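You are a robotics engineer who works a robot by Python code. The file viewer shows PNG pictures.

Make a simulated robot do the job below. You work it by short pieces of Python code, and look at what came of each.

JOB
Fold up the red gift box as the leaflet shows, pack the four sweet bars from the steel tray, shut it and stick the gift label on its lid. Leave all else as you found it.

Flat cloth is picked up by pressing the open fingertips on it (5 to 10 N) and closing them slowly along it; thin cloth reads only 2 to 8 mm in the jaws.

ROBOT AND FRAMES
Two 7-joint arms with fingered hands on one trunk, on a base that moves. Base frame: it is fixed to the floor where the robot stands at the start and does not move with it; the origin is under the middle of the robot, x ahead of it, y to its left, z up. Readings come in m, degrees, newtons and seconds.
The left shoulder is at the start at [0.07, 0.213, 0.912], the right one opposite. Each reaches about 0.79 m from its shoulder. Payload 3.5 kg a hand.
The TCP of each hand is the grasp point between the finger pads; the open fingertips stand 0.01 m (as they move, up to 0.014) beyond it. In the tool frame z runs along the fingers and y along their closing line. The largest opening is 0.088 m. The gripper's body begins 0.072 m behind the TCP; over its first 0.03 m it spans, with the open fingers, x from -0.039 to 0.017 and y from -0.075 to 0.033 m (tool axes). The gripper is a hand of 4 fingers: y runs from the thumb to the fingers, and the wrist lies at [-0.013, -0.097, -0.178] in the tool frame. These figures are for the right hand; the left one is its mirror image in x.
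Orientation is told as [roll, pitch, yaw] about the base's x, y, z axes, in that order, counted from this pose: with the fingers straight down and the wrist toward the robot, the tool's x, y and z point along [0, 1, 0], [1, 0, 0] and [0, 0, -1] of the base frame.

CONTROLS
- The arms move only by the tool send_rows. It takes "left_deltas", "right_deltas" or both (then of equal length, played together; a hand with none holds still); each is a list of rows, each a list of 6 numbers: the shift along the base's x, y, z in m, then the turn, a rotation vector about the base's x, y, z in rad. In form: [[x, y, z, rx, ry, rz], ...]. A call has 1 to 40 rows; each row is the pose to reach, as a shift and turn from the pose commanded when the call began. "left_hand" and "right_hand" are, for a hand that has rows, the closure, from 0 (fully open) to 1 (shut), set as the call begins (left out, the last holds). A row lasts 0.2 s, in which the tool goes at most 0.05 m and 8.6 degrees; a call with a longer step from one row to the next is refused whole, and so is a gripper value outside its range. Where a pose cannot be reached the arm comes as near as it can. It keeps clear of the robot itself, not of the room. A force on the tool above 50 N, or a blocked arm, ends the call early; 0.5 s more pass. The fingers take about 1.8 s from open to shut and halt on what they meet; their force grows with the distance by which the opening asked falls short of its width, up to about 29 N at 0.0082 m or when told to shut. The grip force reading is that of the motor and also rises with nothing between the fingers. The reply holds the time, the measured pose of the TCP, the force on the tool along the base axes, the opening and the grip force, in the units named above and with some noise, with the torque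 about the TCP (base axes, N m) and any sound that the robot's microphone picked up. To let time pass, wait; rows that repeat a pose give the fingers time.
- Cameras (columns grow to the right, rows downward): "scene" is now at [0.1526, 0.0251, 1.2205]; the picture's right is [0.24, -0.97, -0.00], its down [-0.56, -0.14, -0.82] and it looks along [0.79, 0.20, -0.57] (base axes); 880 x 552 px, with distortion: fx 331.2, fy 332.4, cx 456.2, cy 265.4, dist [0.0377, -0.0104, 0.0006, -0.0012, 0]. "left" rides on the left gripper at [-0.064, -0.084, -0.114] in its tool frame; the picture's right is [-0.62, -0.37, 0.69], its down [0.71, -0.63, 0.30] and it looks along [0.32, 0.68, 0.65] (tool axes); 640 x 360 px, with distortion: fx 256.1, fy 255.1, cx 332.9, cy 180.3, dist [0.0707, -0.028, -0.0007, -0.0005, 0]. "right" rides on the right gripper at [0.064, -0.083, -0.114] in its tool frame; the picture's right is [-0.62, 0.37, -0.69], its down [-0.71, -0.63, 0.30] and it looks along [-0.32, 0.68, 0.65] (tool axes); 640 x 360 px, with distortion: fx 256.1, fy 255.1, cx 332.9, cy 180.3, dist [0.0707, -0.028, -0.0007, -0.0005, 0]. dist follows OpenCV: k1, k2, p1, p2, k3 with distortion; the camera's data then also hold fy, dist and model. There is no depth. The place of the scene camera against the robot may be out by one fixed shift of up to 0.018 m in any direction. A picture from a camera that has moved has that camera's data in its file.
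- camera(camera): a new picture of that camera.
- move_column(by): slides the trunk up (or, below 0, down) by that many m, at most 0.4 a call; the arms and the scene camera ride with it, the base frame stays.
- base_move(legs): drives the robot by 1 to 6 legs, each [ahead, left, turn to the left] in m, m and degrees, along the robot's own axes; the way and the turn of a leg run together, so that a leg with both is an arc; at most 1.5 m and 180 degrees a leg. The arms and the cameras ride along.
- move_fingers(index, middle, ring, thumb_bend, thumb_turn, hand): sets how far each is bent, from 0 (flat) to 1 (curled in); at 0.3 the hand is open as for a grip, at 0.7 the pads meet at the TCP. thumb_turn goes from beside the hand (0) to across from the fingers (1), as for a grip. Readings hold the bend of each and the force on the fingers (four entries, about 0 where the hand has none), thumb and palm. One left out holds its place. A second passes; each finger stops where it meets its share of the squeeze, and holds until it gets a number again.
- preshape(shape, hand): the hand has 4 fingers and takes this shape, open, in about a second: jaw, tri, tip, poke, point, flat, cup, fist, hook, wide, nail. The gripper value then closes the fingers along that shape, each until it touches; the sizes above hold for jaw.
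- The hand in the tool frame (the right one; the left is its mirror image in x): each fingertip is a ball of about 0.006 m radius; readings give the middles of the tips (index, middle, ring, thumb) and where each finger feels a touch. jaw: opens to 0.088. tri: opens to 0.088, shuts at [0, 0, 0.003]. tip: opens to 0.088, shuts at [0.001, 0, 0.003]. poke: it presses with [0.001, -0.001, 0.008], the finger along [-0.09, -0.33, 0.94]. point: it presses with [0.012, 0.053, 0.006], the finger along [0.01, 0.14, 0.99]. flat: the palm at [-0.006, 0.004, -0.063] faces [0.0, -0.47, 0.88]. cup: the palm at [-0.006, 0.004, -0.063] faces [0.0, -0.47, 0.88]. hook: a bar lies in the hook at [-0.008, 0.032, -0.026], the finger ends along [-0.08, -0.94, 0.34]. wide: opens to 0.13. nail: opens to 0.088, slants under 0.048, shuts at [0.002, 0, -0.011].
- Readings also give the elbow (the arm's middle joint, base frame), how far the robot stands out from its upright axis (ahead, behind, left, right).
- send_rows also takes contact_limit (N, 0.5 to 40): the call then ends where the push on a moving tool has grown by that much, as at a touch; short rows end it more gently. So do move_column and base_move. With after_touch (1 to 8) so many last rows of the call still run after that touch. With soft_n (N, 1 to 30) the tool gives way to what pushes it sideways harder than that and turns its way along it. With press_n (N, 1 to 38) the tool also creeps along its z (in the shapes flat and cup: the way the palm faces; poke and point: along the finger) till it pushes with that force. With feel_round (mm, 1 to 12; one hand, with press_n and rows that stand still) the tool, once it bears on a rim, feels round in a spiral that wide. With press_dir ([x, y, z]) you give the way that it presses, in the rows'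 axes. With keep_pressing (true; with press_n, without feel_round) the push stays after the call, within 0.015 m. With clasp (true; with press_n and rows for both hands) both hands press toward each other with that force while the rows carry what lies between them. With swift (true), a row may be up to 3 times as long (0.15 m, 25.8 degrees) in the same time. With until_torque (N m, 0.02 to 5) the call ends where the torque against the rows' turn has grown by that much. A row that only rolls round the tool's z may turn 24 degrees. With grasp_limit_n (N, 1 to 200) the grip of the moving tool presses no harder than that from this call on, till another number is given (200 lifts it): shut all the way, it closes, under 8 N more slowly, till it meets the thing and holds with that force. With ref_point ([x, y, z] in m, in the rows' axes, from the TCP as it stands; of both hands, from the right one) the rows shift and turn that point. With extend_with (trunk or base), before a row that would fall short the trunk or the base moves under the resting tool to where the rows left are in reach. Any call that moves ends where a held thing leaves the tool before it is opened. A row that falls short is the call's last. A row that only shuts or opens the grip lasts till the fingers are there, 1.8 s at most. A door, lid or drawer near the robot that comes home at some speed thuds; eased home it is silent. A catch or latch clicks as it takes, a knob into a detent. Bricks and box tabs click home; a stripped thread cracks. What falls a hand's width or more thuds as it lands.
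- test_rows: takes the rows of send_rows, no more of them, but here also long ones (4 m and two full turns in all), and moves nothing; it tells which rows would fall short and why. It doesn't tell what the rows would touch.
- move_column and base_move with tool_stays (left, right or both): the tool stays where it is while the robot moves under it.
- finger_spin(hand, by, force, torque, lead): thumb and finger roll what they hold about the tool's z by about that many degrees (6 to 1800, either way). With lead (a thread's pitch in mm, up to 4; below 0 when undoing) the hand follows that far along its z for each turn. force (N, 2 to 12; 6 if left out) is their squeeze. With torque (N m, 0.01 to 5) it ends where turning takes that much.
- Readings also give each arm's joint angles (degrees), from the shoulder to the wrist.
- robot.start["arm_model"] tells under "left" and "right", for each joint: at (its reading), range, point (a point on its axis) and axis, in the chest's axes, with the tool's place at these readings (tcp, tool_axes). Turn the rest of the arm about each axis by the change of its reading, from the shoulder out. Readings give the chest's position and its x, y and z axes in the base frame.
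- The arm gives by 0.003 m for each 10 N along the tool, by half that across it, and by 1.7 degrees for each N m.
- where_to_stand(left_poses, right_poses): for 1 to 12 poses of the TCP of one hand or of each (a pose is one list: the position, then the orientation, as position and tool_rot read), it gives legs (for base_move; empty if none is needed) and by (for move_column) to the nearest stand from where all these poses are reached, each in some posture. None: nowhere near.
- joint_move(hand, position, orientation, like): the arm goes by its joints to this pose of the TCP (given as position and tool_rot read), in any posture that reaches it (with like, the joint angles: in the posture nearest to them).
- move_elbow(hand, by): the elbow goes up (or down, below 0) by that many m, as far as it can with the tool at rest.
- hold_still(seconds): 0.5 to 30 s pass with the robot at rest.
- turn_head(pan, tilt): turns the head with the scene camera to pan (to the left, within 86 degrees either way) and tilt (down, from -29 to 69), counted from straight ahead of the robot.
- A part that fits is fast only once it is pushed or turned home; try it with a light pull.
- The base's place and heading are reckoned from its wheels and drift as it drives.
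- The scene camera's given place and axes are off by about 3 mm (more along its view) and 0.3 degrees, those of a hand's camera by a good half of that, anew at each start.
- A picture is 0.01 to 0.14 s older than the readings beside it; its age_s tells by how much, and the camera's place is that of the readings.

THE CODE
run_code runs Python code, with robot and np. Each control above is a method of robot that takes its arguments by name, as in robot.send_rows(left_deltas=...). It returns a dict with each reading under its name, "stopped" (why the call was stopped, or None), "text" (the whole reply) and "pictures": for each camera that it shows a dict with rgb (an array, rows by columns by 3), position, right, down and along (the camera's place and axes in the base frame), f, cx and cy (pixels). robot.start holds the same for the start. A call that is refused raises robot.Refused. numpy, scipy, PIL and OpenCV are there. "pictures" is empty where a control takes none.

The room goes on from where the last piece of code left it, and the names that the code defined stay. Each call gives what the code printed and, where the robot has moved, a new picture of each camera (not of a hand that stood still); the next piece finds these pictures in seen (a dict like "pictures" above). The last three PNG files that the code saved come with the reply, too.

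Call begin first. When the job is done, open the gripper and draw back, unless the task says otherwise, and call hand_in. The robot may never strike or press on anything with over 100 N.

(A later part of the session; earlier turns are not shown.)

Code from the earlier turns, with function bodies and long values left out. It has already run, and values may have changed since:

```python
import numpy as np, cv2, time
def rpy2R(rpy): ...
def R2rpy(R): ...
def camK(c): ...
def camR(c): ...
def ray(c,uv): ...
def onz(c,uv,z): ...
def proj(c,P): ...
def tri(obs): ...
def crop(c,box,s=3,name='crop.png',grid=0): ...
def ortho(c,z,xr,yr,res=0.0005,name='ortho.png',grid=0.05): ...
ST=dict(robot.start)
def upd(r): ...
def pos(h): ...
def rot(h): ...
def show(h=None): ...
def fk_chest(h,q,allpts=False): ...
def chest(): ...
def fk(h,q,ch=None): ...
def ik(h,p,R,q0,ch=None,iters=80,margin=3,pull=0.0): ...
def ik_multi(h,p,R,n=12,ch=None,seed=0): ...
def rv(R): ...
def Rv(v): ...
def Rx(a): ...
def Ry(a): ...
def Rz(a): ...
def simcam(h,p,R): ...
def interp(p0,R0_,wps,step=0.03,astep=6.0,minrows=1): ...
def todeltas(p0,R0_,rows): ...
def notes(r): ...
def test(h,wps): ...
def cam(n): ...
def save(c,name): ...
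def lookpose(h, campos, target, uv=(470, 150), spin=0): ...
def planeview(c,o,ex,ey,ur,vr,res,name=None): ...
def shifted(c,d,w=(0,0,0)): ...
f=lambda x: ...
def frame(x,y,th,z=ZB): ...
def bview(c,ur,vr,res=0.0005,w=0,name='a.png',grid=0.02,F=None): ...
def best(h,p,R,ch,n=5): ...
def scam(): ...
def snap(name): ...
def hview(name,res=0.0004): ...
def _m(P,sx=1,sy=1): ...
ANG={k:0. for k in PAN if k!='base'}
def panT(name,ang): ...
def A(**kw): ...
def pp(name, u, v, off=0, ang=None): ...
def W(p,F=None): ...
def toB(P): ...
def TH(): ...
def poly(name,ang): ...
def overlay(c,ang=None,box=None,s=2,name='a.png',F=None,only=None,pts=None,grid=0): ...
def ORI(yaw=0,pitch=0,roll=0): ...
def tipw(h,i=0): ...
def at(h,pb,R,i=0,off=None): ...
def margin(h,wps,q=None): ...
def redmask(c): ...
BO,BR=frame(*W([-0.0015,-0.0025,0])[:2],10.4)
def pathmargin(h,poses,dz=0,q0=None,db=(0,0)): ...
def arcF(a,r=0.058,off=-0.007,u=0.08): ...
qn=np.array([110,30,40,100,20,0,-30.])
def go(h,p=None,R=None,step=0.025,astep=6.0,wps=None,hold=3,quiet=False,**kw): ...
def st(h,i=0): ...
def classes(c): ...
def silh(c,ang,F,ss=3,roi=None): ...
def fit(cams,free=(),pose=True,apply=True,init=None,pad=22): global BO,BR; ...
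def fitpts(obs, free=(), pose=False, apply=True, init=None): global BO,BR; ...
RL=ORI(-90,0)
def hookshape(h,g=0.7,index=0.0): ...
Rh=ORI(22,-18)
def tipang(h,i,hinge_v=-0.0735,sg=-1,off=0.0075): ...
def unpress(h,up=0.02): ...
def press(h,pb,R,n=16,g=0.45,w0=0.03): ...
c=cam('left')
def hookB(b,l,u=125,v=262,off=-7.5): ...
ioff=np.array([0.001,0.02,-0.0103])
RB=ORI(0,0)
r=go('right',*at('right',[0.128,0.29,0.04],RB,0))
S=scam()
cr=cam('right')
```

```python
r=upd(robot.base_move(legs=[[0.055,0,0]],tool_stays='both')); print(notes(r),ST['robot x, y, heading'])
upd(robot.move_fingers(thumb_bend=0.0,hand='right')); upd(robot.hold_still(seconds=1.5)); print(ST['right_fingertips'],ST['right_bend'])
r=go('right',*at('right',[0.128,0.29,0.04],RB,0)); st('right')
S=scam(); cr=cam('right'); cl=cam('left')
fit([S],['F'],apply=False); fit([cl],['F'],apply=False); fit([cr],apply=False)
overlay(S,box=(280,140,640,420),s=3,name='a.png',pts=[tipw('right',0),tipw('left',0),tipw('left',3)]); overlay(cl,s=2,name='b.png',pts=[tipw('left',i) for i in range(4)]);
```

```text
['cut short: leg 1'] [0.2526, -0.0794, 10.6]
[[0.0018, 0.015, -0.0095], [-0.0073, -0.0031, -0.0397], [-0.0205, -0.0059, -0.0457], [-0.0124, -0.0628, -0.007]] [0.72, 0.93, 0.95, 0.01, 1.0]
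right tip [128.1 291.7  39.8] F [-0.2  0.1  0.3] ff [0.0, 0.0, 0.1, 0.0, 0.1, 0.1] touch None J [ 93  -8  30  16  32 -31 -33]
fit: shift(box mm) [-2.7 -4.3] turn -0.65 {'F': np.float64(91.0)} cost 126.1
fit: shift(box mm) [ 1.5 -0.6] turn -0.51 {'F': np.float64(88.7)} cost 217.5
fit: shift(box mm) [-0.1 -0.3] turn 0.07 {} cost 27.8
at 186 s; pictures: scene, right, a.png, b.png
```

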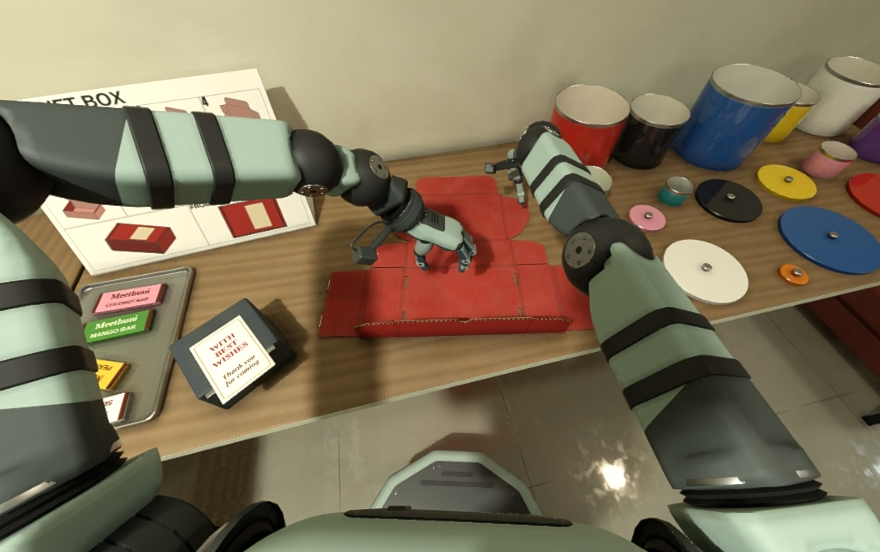

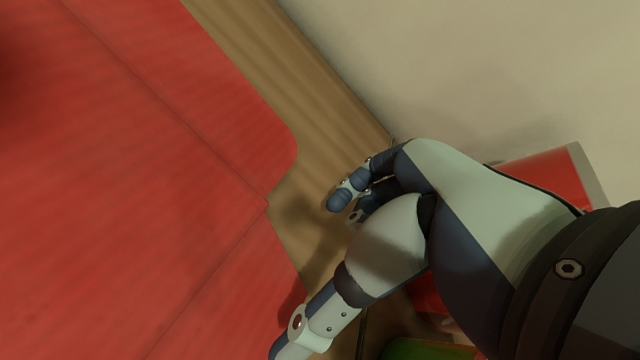

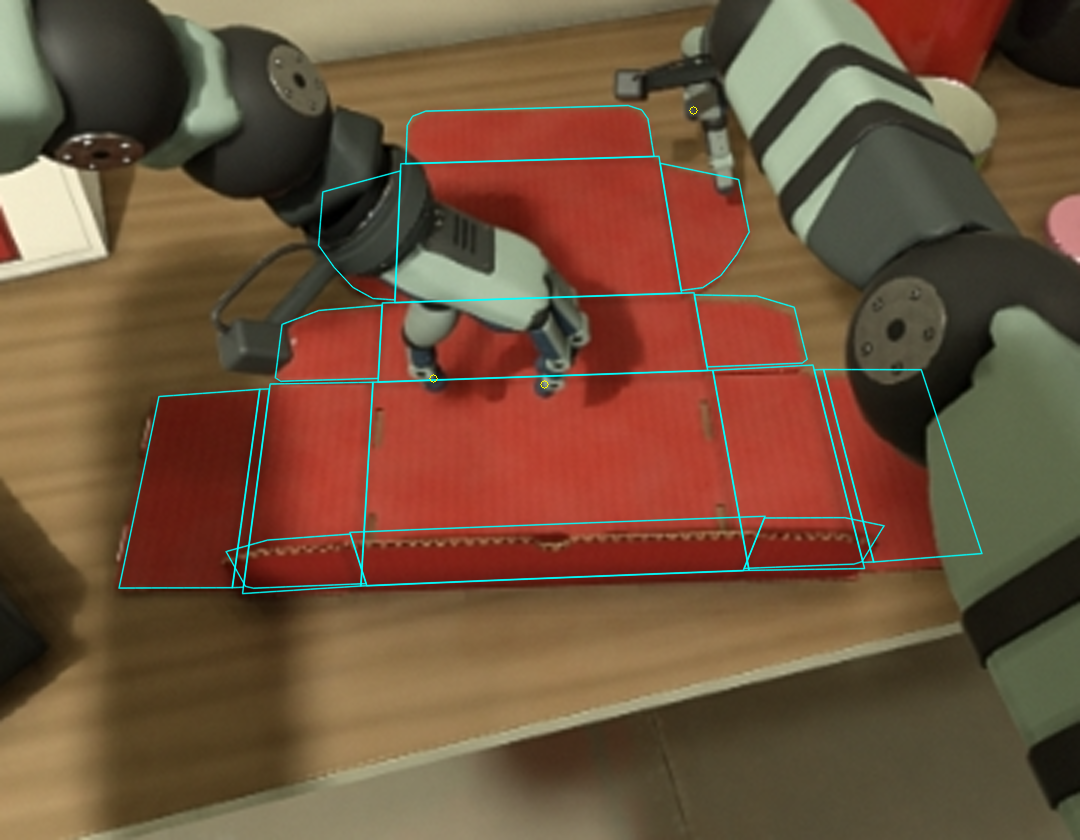

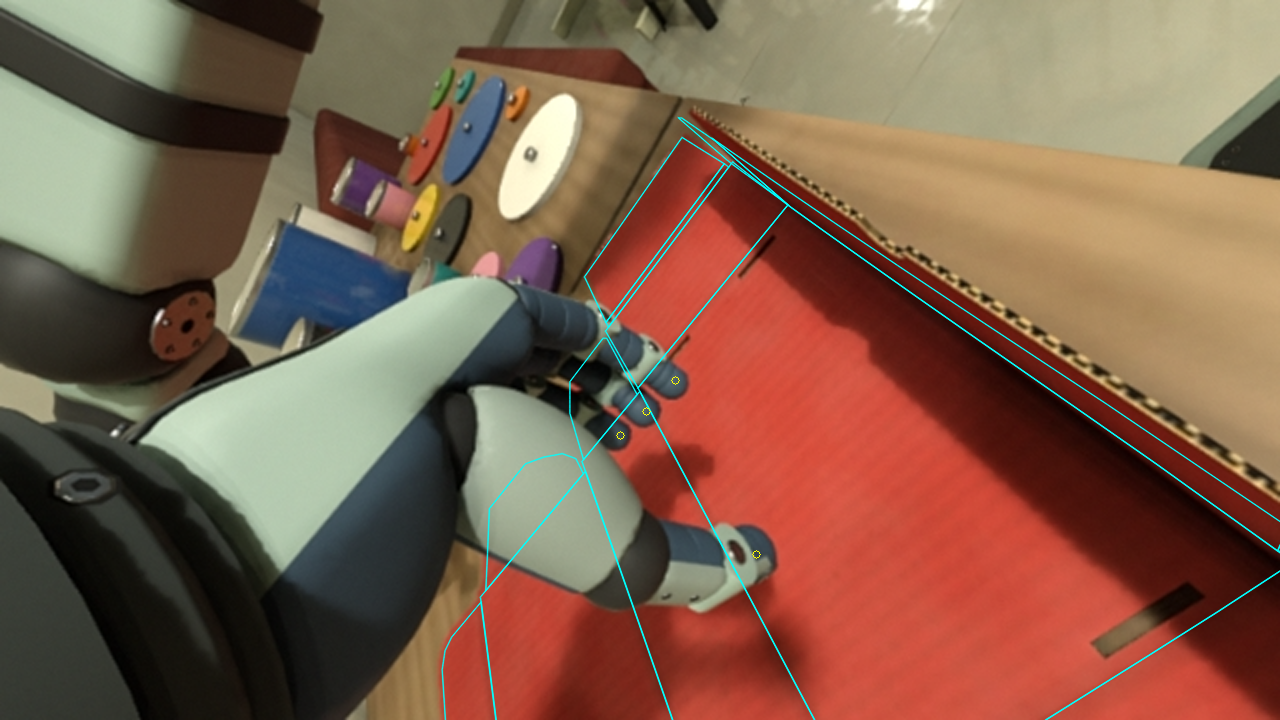

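```python
r=go('right',*at('right',[0.128,0.22,0.06],RB,0))
r=upd(robot.base_move(legs=[[0.035,0,0]],contact_limit=10)); print(notes(r),ST['robot x, y, heading'],ST['stands out'],r['stopped'])
RB=ORI(0,6)
r=go('right',*at('right',[0.128,0.29,0.03],RB,0)); st('right')
S=scam(); cr=cam('right'); cl=cam('left'); ANG['F']=88
fit([S],apply=False); fit([cl],apply=False); fit([cr],apply=False)
```

```text
[] [0.2889, -0.0709, 10.5] [0.719, 0.265, 0.402, 0.343] None
right tip [125.5 289.9  31.4] F [0.5 0.6 0.3] ff [0.1, 0.1, 0.0, 0.0, 0.0, 0.1] touch None J [ 97  -1  49  31  45 -19 -45]
fit: shift(box mm) [-3.3 -4.2] turn -0.62 {} cost 110.0
fit: shift(box mm) [-2.7 -0.5] turn -0.75 {} cost 352.5
fit: shift(box mm) [-0.7  0.1] turn -0.08 {} cost 27.2
at 191 s; pictures: scene, right, left
```

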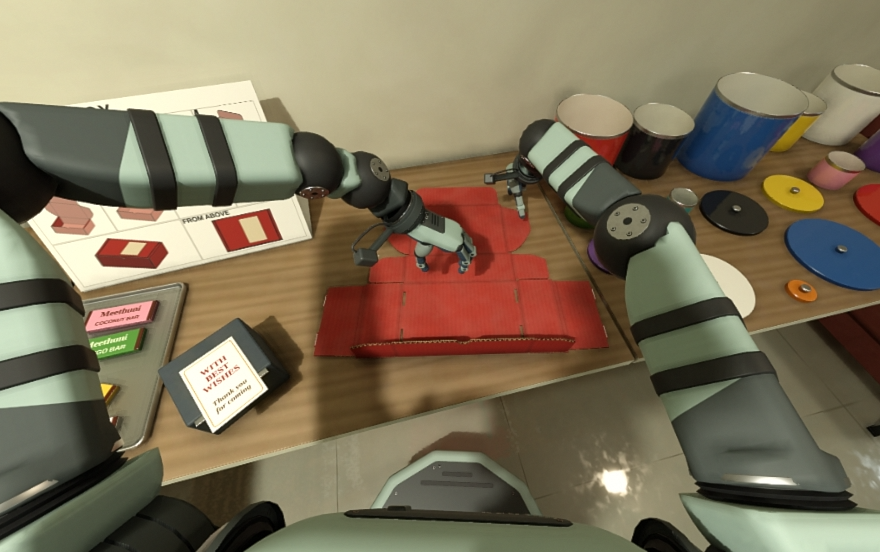

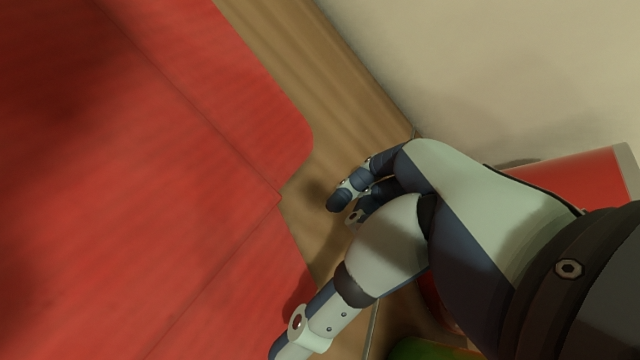

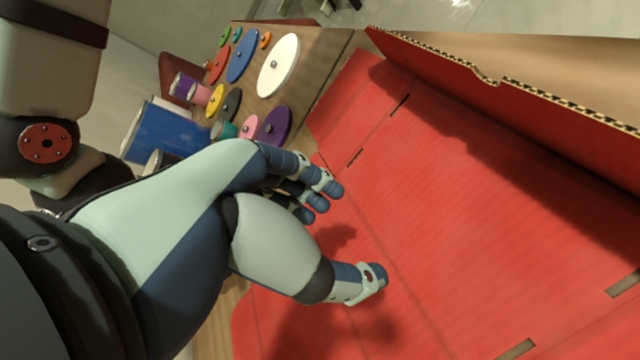

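```python
press('left',[-0.025,-0.024],RL,14,w0=0.09)
r=go('right',*at('right',[0.126,0.288,0.011],RB,0),step=0.008)
r=go('right',hold=4,press_n=2.5,press_dir=[0,0,-1]); st('right')
for k in range(4):
    r=go('right',pos('right')+BR@[0,-0.005,0],step=0.0015,hold=1,press_n=2.5,press_dir=[0,0,-1]); st('right')
    if abs((np.array(ST['right_ft_force'])@BR)[1])>7: break
cr=cam('right'); crop(cr,(220,120,420,320),5,'a.png');
```

```text
left tip [  6.4 -28.7   5.6] F [-2.7  0.4 14.9] ff [5.9, 2.3, 0.1, 0.1, 7.2, 0.0] touch [[-0.0078, 0.0322, 0.0101], [0.0073, 0.0297, 0.0096], None, [-0.0038, -0.0365, 0.0099]] J [118  26  43 117  11  -8 -88]
right tip [126.5 288.2   5.6] F [-0.7  0.6 -0.5] ff [0.0, 0.0, 0.0, 0.0, 0.0, 0.2] touch None J [ 94  -3  47  27  42 -20 -44]
right tip [127.5 284.8   4. ] F [-0.4 -0.1  2.6] ff [2.1, 0.0, 0.1, 0.0, 0.1, 0.0] touch [[0.0049, 0.0181, -0.0053], None, None, None] J [ 94   0  49  32  42 -16 -44]
right tip [126.2 280.3   2.3] F [0.3 1.5 1.6] ff [1.6, 0.0, 0.0, 0.0, 0.0, 0.1] touch [[0.0049, 0.0196, -0.0053], None, None, None] J [ 96   2  50  37  43 -14 -44]
right tip [125.8 275.2   3.7] F [-0.7  1.9  3.1] ff [4.2, 0.2, 0.1, 0.1, 0.0, 0.1] touch [[0.0054, 0.0156, -0.0052], None, None, None] J [ 97   4  51  42  43 -11 -43]
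right tip [125.7 273.7   2.3] F [0.  4.3 3.8] ff [6.6, 0.1, 0.0, 0.0, 0.0, 0.1] touch [[0.0034, 0.0151, -0.0044], None, None, None] J [ 98   5  52  45  43 -10 -42]
at 206 s; pictures: scene, right, left, a.png
```

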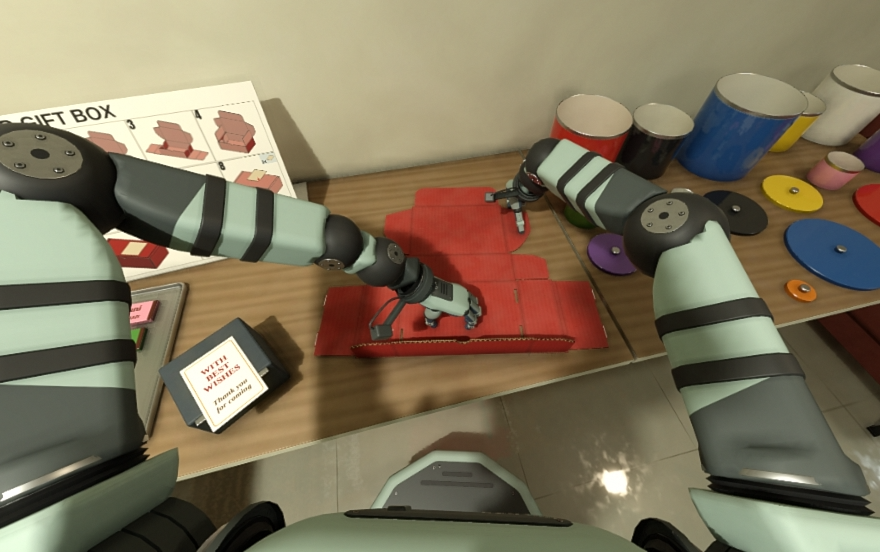

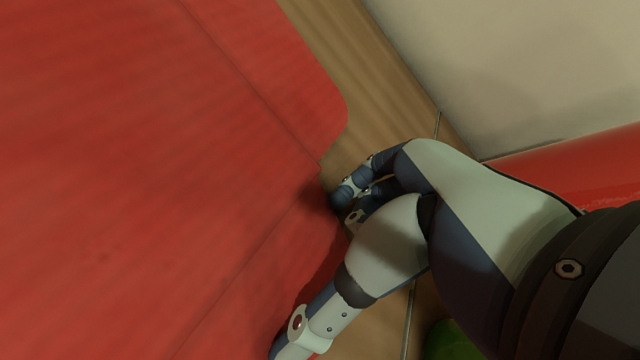

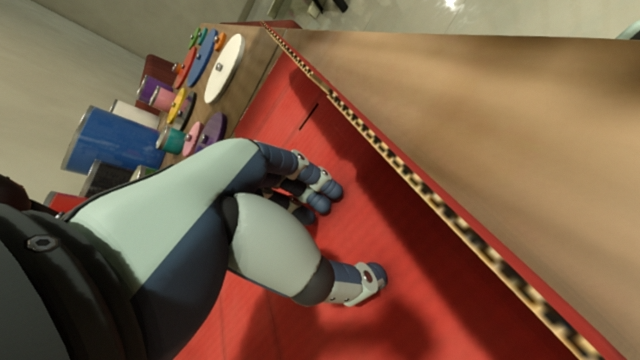

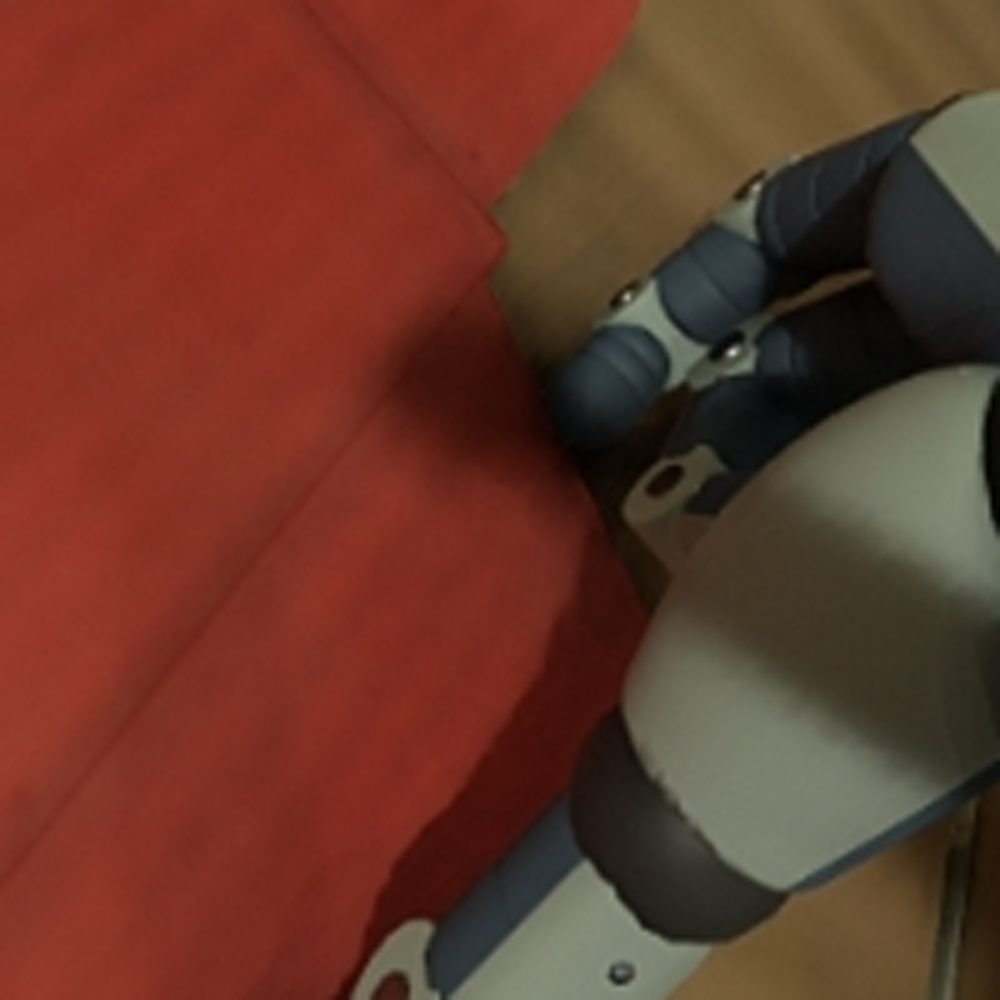

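```python
r=go('right',pos('right')+BR@[0,-0.0025,0.012],step=0.002); st('right'); print(ST['right_fingertips'])
cr=cam('right'); crop(cr,(220,120,420,320),5,'a.png');
```

```text
right tip [129.2 272.5  11.9] F [1.8 4.  0. ] ff [4.5, 0.0, 0.0, 0.0, 0.1, 0.0] touch [[0.0048, 0.0174, -0.0026], None, None, None] J [ 99   6  52  47  44  -9 -42]
[[0.0011, 0.0197, -0.009], [-0.0073, -0.0031, -0.0397], [-0.0205, -0.0059, -0.0457], [-0.0124, -0.0628, -0.007]]
at 208 s; pictures: scene, right, a.png
```

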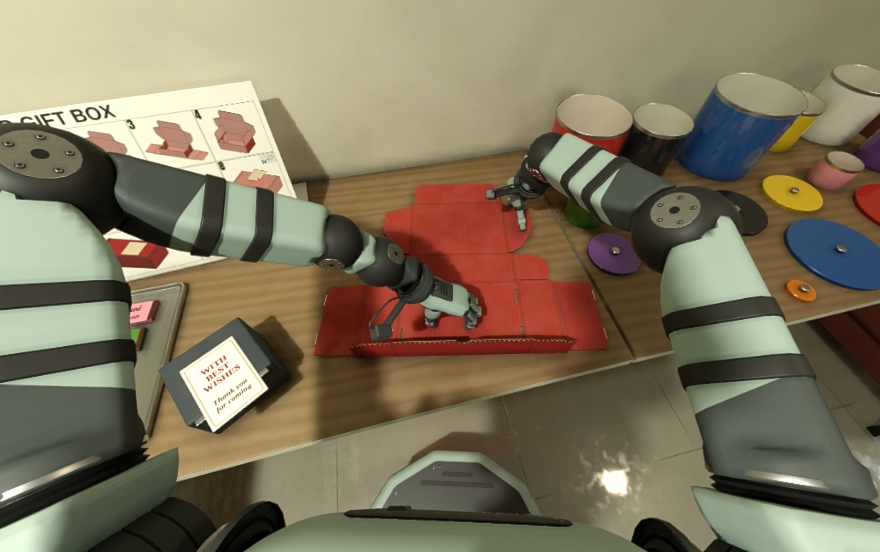

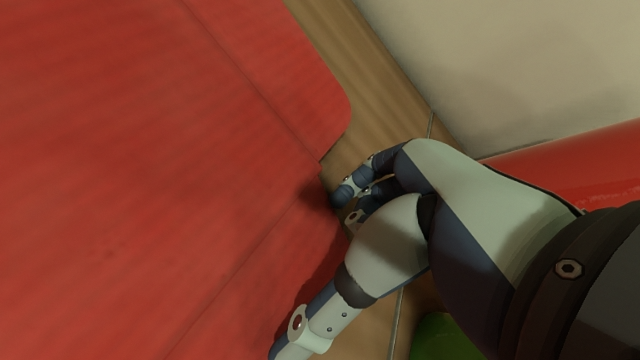

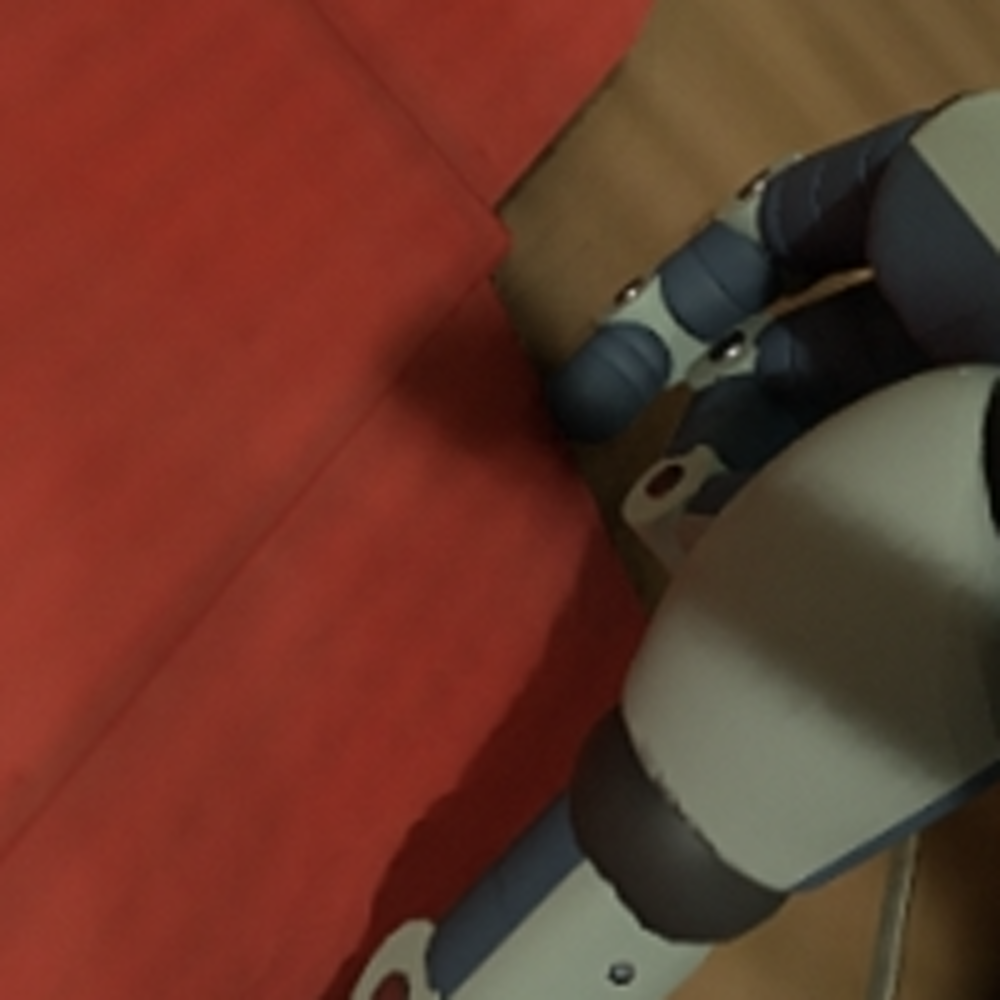

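```python
def polarB(h='right',i=0):
    t=toB(tipw(h,i)); d=t[1]-0.0735; return np.hypot(d,t[2]),np.degrees(np.arctan2(t[2],d))
def arcstep(da,pn,dr=0.0,step=0.003,R=None):
    r_,a=polarB(); a1=np.radians(a+da); am=np.radians(a+da/2)
    t=toB(tipw('right')); tgt=np.array([t[0],0.0735+(r_+dr)*np.cos(a1),(r_+dr)*np.sin(a1)])
    kw=dict(press_n=pn,press_dir=list(BR@[0,-np.cos(am),-np.sin(am)])) if pn else {}
    R=rot('right') if R is None else R
    r=go('right',*at('right',tgt,R,0),step=step,hold=2,**kw)
    r_,a=polarB(); F=np.array(ST['right_ft_force'])@BR; a_=np.radians(a)
    print('r %.1f a %.1f Frad %.1f Ftan %.1f'%(r_*1000,a,F@[0,np.cos(a_),np.sin(a_)],F@[0,np.sin(a_),-np.cos(a_)]),ST['right_finger forces'][0],ST.get('right_touch',[0])[0] if 'right_touch' in ST['text'] else None,'u',round(toB(tipw('right'))[0]*1000,1))
    return ST['right_finger forces'][0]
for k in range(5):
    f=arcstep(5,3.2,-0.0008)
    if f<0.5: break
cr=cam('right'); crop(cr,(220,120,420,320),5,'a.png');
```

```text
r 198.4 a 7.7 Frad 4.4 Ftan 0.8 4.4 [0.0034, 0.0172, -0.0034] u 129.5
r 198.7 a 12.9 Frad 3.5 Ftan 1.0 4.0 [0.0043, 0.017, -0.0028] u 129.8
r 199.2 a 18.5 Frad 2.7 Ftan 1.0 3.0 [0.0032, 0.0158, -0.003] u 129.3
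r 188.0 a 24.5 Frad 0.9 Ftan -0.0 0.0 None u 126.0
at 216 s; pictures: scene, right, a.png
```

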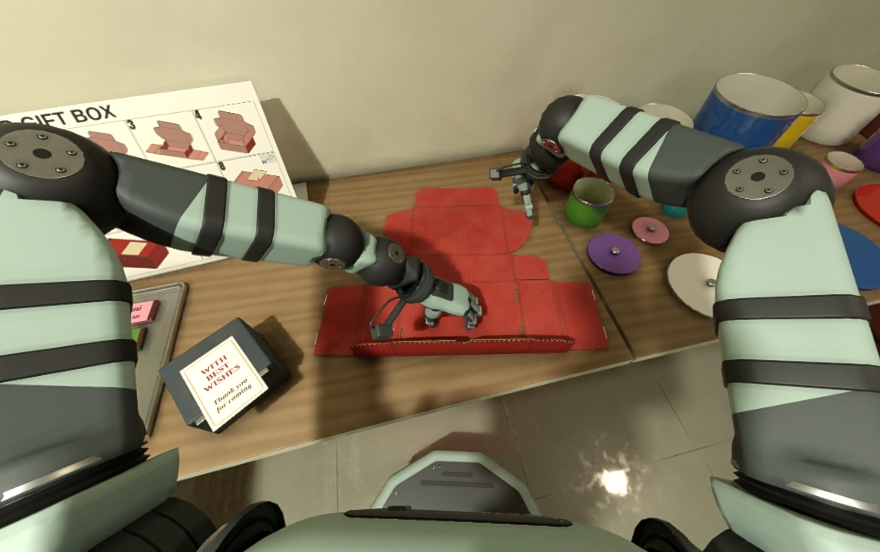

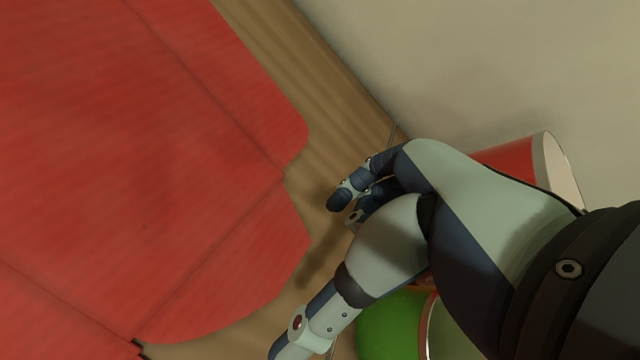

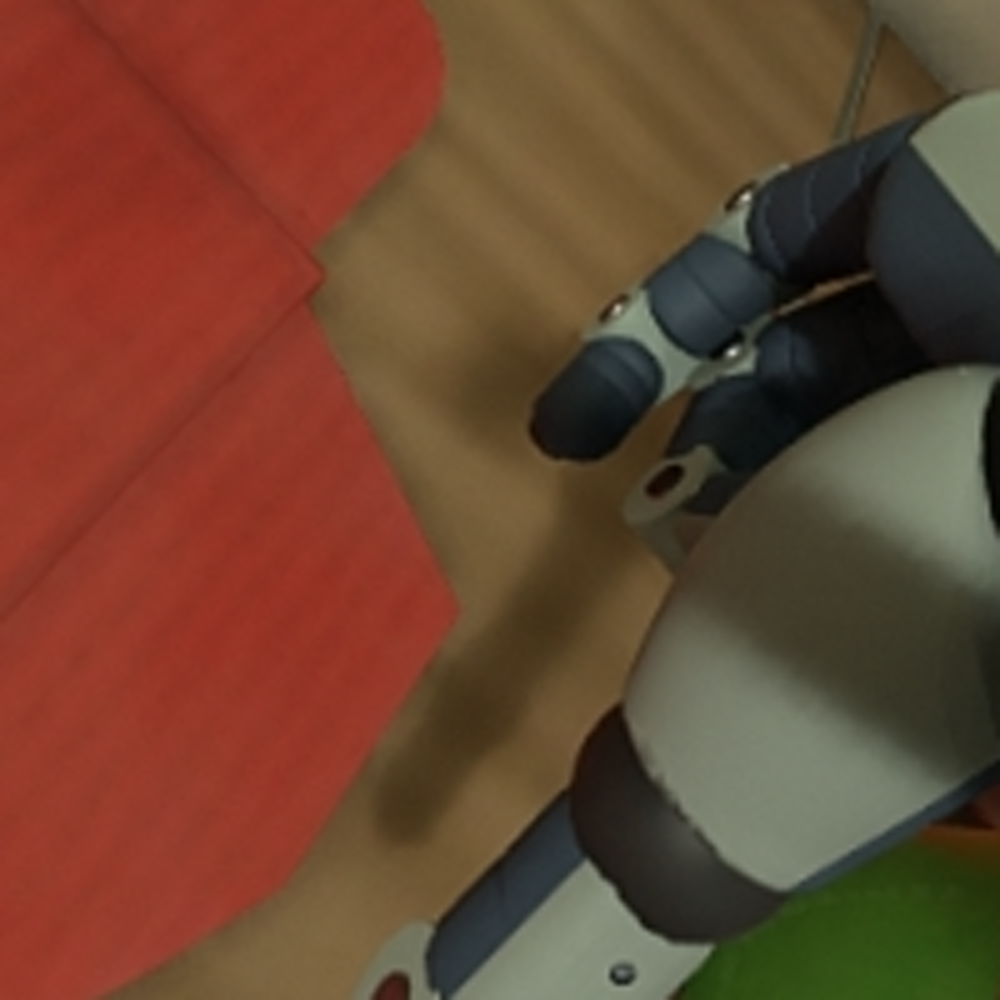

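```python
upd(robot.move_fingers(middle=0.05,ring=0.05,hand='right')); upd(robot.hold_still(seconds=2.5)); print(ST['right_fingertips'],ST['right_bend'])
RB=ORI(0,10,6)
r=go('right',*at('right',[0.121,0.284,0.045],RB,0)); st('right')
print([np.round(toB(tipw('right',i))*1000,1) for i in range(4)])
S=scam(); cr=cam('right'); fit([S],apply=False); fit([cr],apply=False); st('left')
```

```text
[[0.0021, 0.0146, -0.0096], [-0.0085, 0.0843, -0.0114], [-0.0262, 0.0768, -0.0149], [-0.0119, -0.0639, -0.006]] [0.72, 0.05, 0.05, 0.0, 1.0]
right tip [122.2 284.5  44.1] F [ 0.3  0.3 -0.2] ff [0.0, 0.0, 0.0, 0.0, 0.0, 0.0] touch None J [ 96  -4  44  22  44 -33 -42]
[array([122.2, 284.5,  44.1]), array([133. , 353.3,  32.5]), array([150.9, 346.2,  35.4]), array([135.7, 206.4,  53.1])]
fit: shift(box mm) [-3.6 -5.4] turn -1.09 {} cost 151.2
fit: shift(box mm) [-1.1 -1.7] turn -0.3 {} cost 31.3
left tip [  9.  -28.4   5.6] F [ 1.3  0.7 13. ] ff [0.1, 5.4, 0.0, 0.0, 7.2, 0.0] touch [None, [0.0072, 0.0286, 0.0095], None, [-0.0048, -0.0341, 0.0104]] J [118  25  43 117  11  -8 -88]
at 223 s; pictures: scene, right
```

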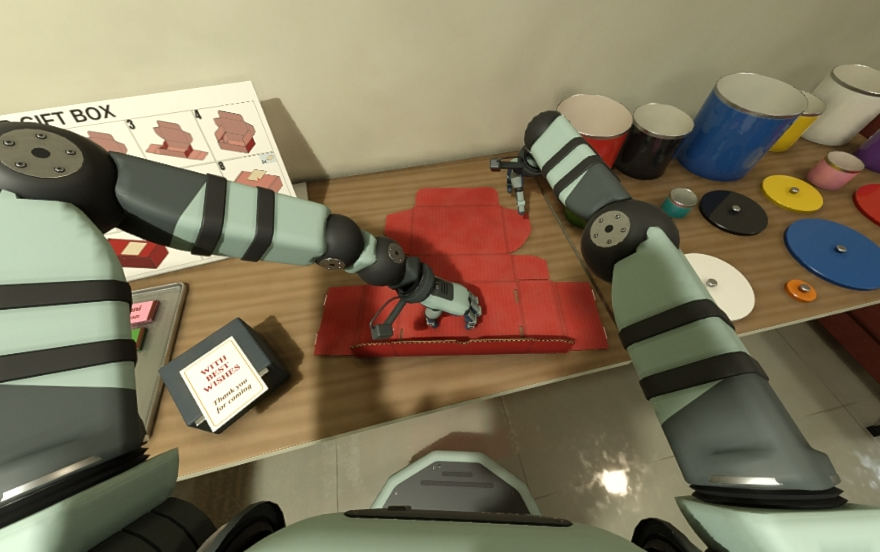

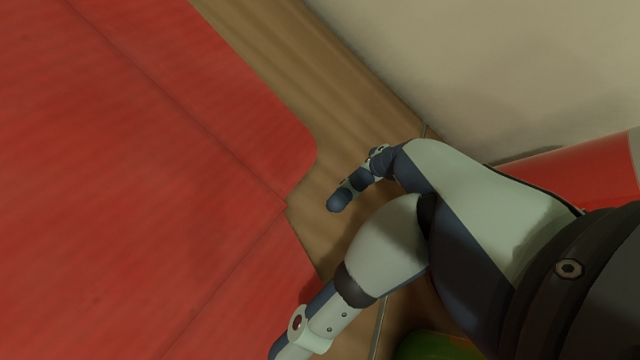

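```python
upd(robot.move_fingers(middle=0.0,ring=0.0,thumb_turn=0.6,thumb_bend=0.0,hand='right')); upd(robot.hold_still(seconds=2)); print(ST['right_fingertips'],ST['right_bend'])
RB=ORI(0,2,5)
r=go('right',*at('right',[0.121,0.284,0.03],RB,0)); st('right')
print([np.round(toB(tipw('right',i))*1000,1) for i in range(4)])
```

```text
[[0.0021, 0.0146, -0.0096], [-0.009, 0.0884, -0.0175], [-0.0286, 0.0813, -0.0197], [0.05, -0.0639, -0.02]] [0.72, 0.01, 0.0, 0.04, 0.61]
right tip [120.4 282.2  32.8] F [ 0.3 -0.6 -0.4] ff [0.0, 0.0, 0.0, 0.0, 0.0, 0.1] touch None J [ 98   9  59  47  42  -6 -44]
[array([120.4, 282.2,  32.8]), array([132.3, 356.2,  37.5]), array([152. , 349. ,  38.3]), array([ 73.4, 204.3,  49.6])]
at 228 s; pictures: scene, right
```

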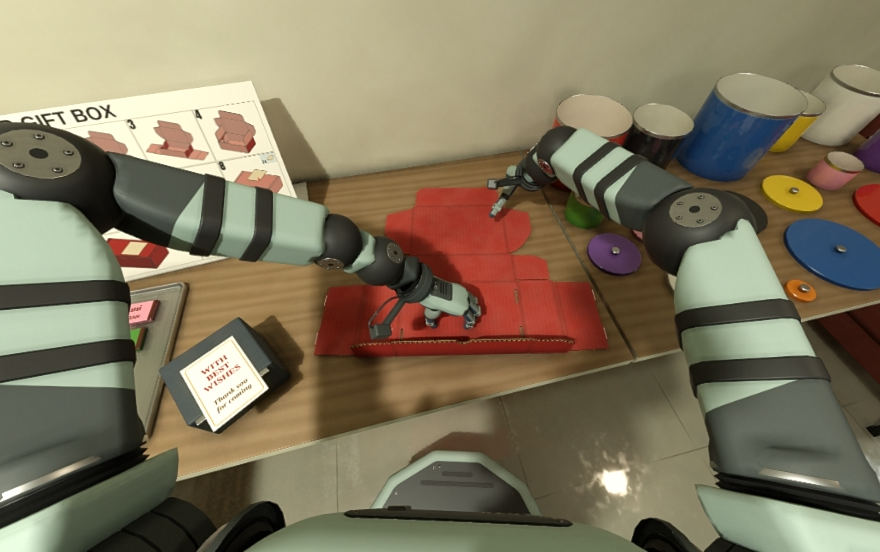

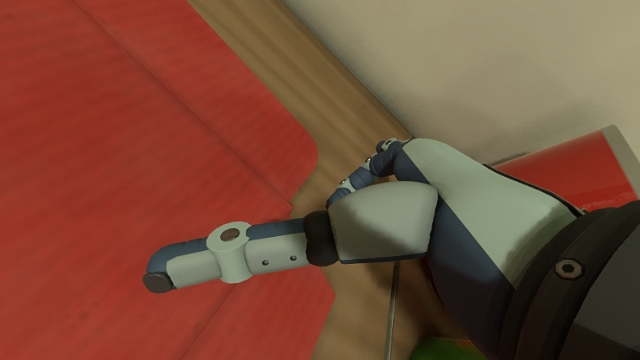

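```python
r=go('right',*at('right',[0.121,0.284,0.006],RB,0),step=0.006)
r=go('right',hold=6,press_n=2.5,press_dir=[0,0,-1]); st('right')
for k in range(6):
    r=go('right',pos('right')+BR@[0,-0.004,0],step=0.0015,hold=1,press_n=2.5,press_dir=[0,0,-1]); st('right')
    if (np.array(ST['right_ft_force'])@BR)[1]>3.8: break
r=go('right',pos('right')+BR@[0,-0.0025,0.012],step=0.002); st('right')
f=arcstep(5,4,-0.0005); f=arcstep(2,4,-0.0005)
cr=cam('right'); crop(cr,(220,120,420,320),5,'a.png');
```

```text
right tip [120.5 284.9   1.9] F [-0.7 -0.   2.9] ff [2.6, 0.0, 0.0, 0.0, 0.1, 0.1] touch [[0.0028, 0.0137, -0.0052], None, None, None] J [ 94   7  57  42  39  -7 -44]
right tip [119.7 283.5   4.2] F [-0.1  1.4  3.8] ff [3.2, 0.0, 0.0, 0.1, 0.1, 0.0] touch [[0.0032, 0.0137, -0.0051], None, None, None] J [ 95   8  57  45  39  -6 -44]
right tip [119.7 278.8   3.1] F [0.3 0.3 2.9] ff [2.5, 0.0, 0.0, 0.1, 0.0, 0.1] touch [[0.0028, 0.0142, -0.0042], None, None, None] J [ 95   9  58  48  39  -4 -43]
right tip [119.3 275.3   3.1] F [-0.4  2.8  4. ] ff [4.7, 0.1, 0.0, 0.0, 0.1, 0.0] touch [[0.0046, 0.0134, -0.0064], None, None, None] J [ 96  10  58  50  40  -3 -42]
right tip [121.6 273.9   1.9] F [-0.5  4.8  2.4] ff [8.5, 0.1, 0.0, 0.1, 0.0, 0.0] touch [[0.003, 0.0149, -0.0059], None, None, None] J [ 96  11  58  53  40  -2 -42]
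right tip [122.7 270.5  11.2] F [ 1.2  4.4 -0.2] ff [7.3, 0.1, 0.0, 0.1, 0.0, 0.0] touch [[0.0025, 0.0158, -0.0051], None, None, None] J [ 98  12  58  55  41  -2 -41]
r 196.5 a 8.3 Frad 4.2 Ftan 0.5 6.3 [0.0025, 0.0157, -0.005] u 125.0
r 198.1 a 10.6 Frad 3.4 Ftan 1.5 6.0 [0.0021, 0.0161, -0.0049] u 123.7
at 243 s; pictures: scene, right, a.png
```

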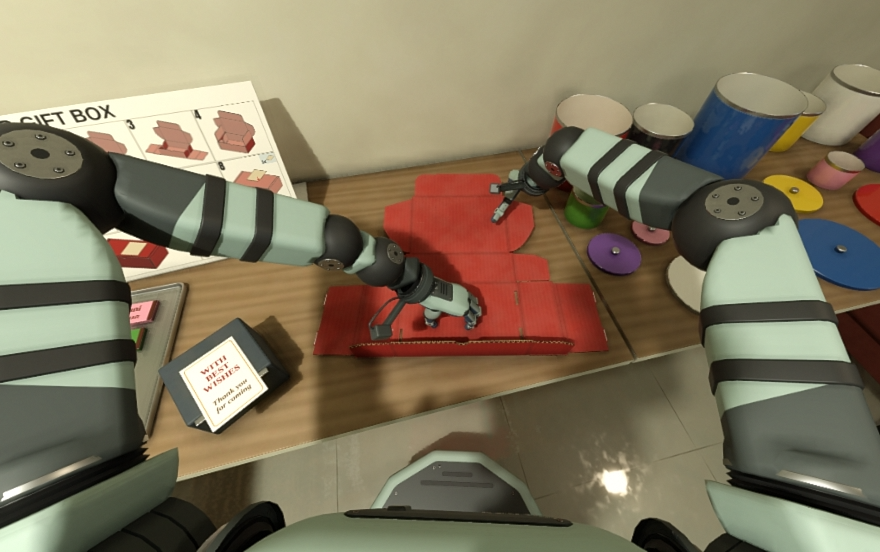

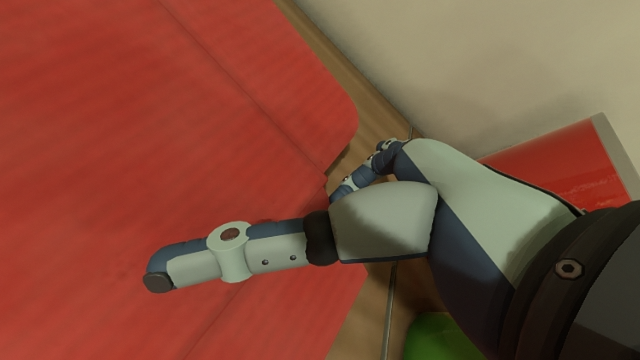

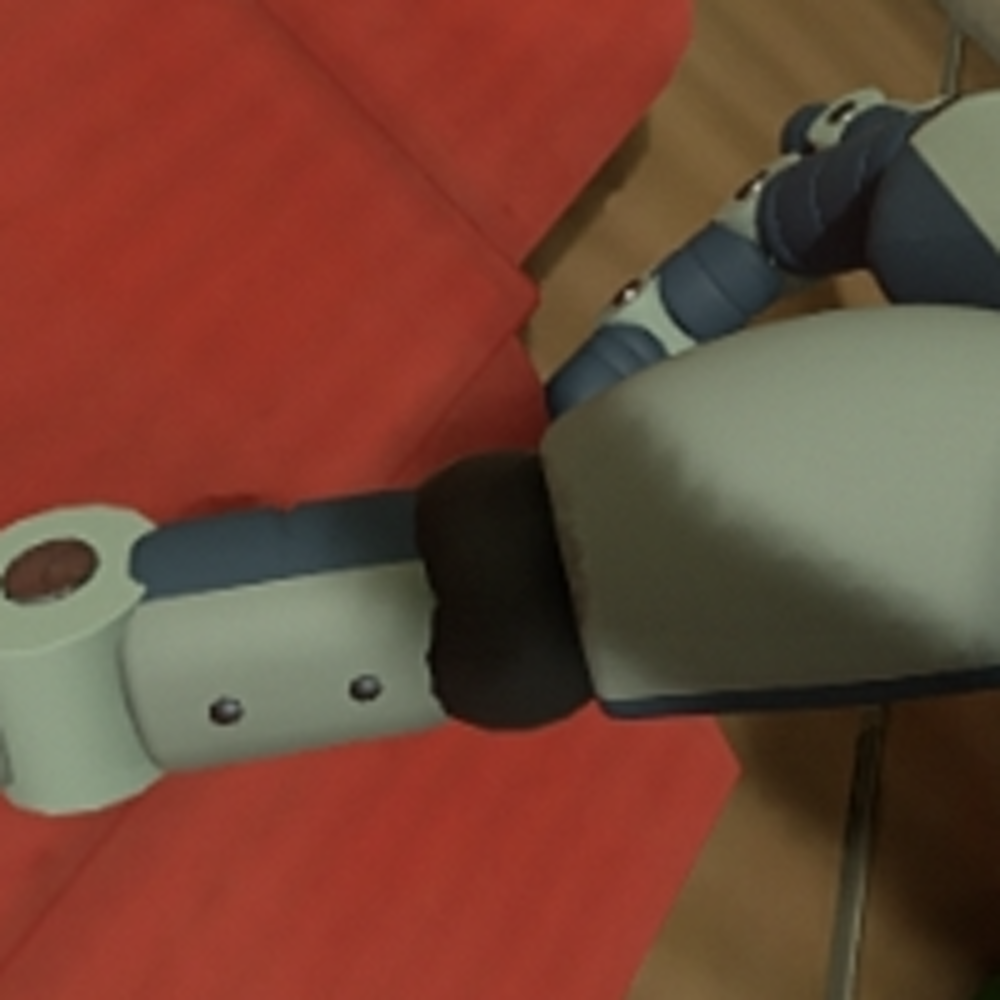

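```python
def fing(h,wait=0.0,**kw):
    r=upd(robot.move_fingers(hand=h,**kw))
    if wait: r=upd(robot.hold_still(seconds=wait))
    print(h,'tips',np.round(np.array(ST[h+'_fingertips'])*1000).astype(int).tolist(),ST[h+'_bend'],ST[h+'_finger forces'],notes(r))
fing('right',1.0,middle=0.6,ring=0.6)
fing('right',0.5,middle=0.72,ring=0.72)
fing('right',0.5,middle=0.78,ring=0.78); st('right')
fing('right',0.5,thumb_turn=1.0)
cr=cam('right'); crop(cr,(220,120,420,320),5,'a.png');
```

```text
right tips [[3, 18, -9], [-9, 20, 4], [-24, 17, 0], [50, -64, -20]] [0.69, 0.58, 0.6, 0.0, 0.61] [6.6, 0.0, 0.1, 0.1, 0.1, 0.1] []
right tips [[2, 17, -10], [-8, 2, 0], [-23, 2, -3], [50, -64, -20]] [0.71, 0.72, 0.72, 0.0, 0.61] [1.1, 0.1, 0.1, 0.1, 0.0, 0.0] []
right tips [[2, 15, -10], [-9, -7, -9], [-22, -6, -12], [50, -64, -20]] [0.72, 0.78, 0.78, 0.0, 0.61] [0.0, 0.4, 0.8, 0.1, 0.0, 0.0] []
right tip [122.6 264.5  38.1] F [-0.1  0.3 -1.4] ff [0.0, 0.4, 0.8, 0.1, 0.0, 0.0] touch [None, [-0.007, -0.0078, -0.0142], [-0.0208, -0.0077, -0.017], None] J [101  13  59  57  43  -3 -40]
right tips [[2, 15, -10], [-8, -6, -9], [-21, -7, -11], [2, -67, -6]] [0.72, 0.78, 0.77, 0.0, 0.97] [0.0, 0.8, 0.1, 0.1, 0.0, 0.0] []
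at 252 s; pictures: scene, right, a.png
```

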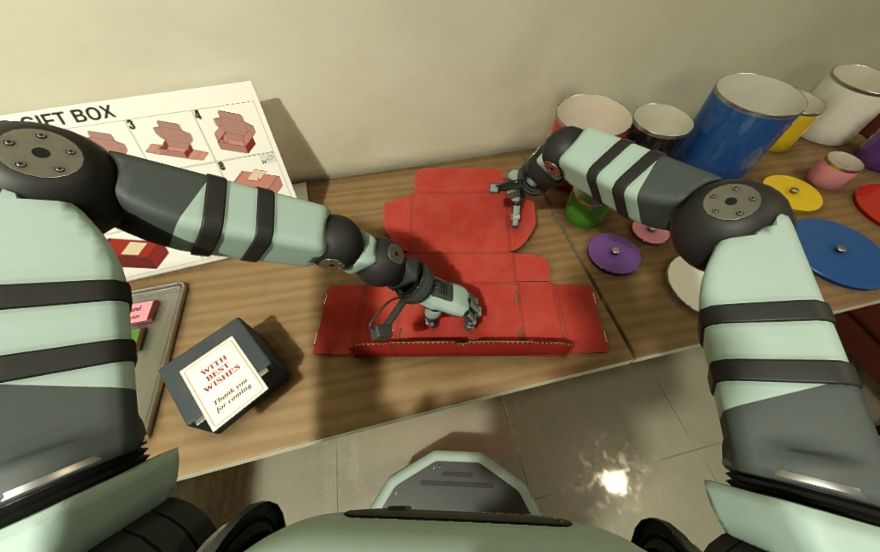

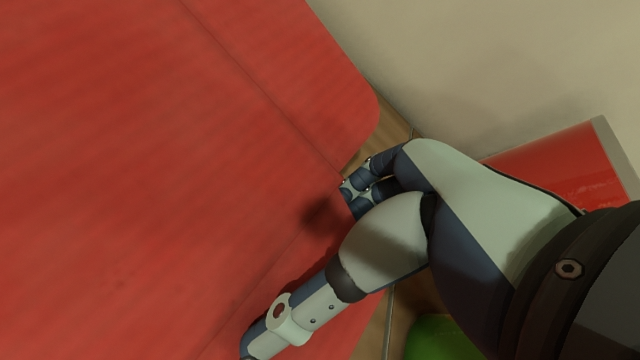

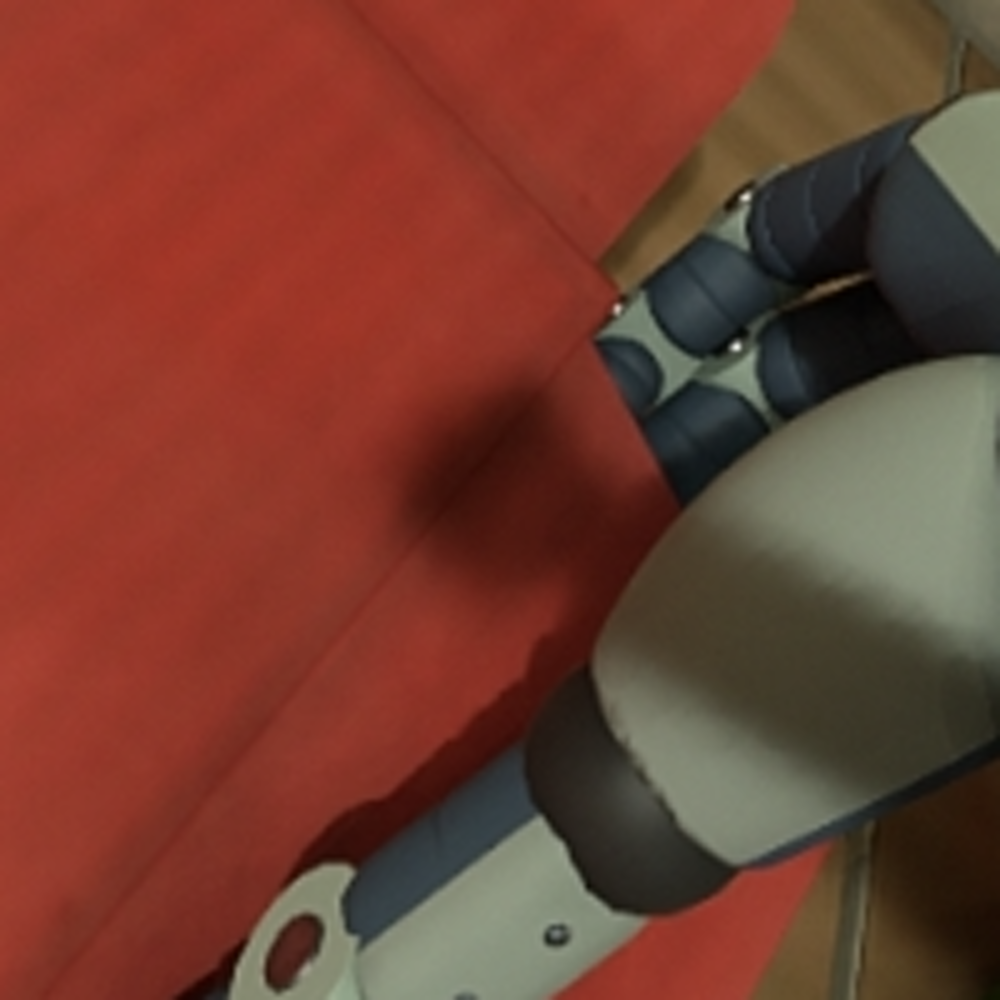

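```python
def arcB(a1,r1,R=None,i=1,u=None,step=0.008,h='right'):
    r0,a0=polarB(h,i); t=toB(tipw(h,i)); n=max(1,int(abs(a1-a0)/3)); Ra=rot(h); w=rv((Ra if R is None else R)@Ra.T); wps=[]
    for k in range(1,n+1):
        s=k/n; a=np.radians(a0+(a1-a0)*s); r_=r0+(r1-r0)*s
        wps.append(at(h,[t[0] if u is None else t[0]+(u-t[0])*s,0.0735+r_*np.cos(a),r_*np.sin(a)],Rv(w*s)@Ra,i))
    r=go(h,wps=wps,step=step)
    r_,a=polarB(h,i); F=np.array(ST[h+'_ft_force'])@BR; a_=np.radians(a)
    print('r %.1f a %.1f Frad %.1f Ftan %.1f'%(r_*1000,a,F@[0,np.cos(a_),np.sin(a_)],F@[0,np.sin(a_),-np.cos(a_)]),ST[h+'_finger forces'],'u',round(toB(tipw(h,i))[0]*1000,1),np.round(ST[h+'_joint angles']))
print(polarB('right',1))
arcB(30,0.172); arcB(50,0.169); arcB(70,0.168,ORI(6,0,6)); st('left')
S=scam(); fit([S],['B','lid'],init=dict(B=50,lid=28),apply=False); overlay(S,A(B=52,lid=28),box=(280,80,640,380),s=3,name='a.png');
```

```text
(np.float64(0.17317320172177308), np.float64(12.273302185332309))
r 173.5 a 29.5 Frad -1.0 Ftan 1.4 [0.0, 1.4, 0.1, 0.0, 0.0, 0.1] u 131.2 [109.  17.  60.  67.  48.  -2. -37.]
r 170.1 a 49.4 Frad 0.9 Ftan 1.1 [0.0, 1.4, 0.0, 0.0, 0.1, 0.0] u 132.3 [117.  23.  63.  82.  54.   0. -31.]
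r 168.9 a 71.5 Frad 1.0 Ftan 1.8 [0.1, 1.6, 0.0, 0.0, 0.0, 0.0] u 130.3 [122.  33.  66. 100.  55.   3. -30.]
left tip [  8.6 -30.1   8.2] F [ 1.5 -0.7 14.7] ff [0.1, 5.8, 0.0, 0.0, 8.5, 0.1] touch [None, [0.0066, 0.0304, 0.0103], None, [-0.0022, -0.0349, 0.0103]] J [118  25  42 117  11  -8 -88]
fit: shift(box mm) [-3.6 -7.6] turn -2.18 {'B': np.float64(64.7), 'lid': np.float64(9.9)} cost 232.4
at 262 s; pictures: scene, right, a.png
```

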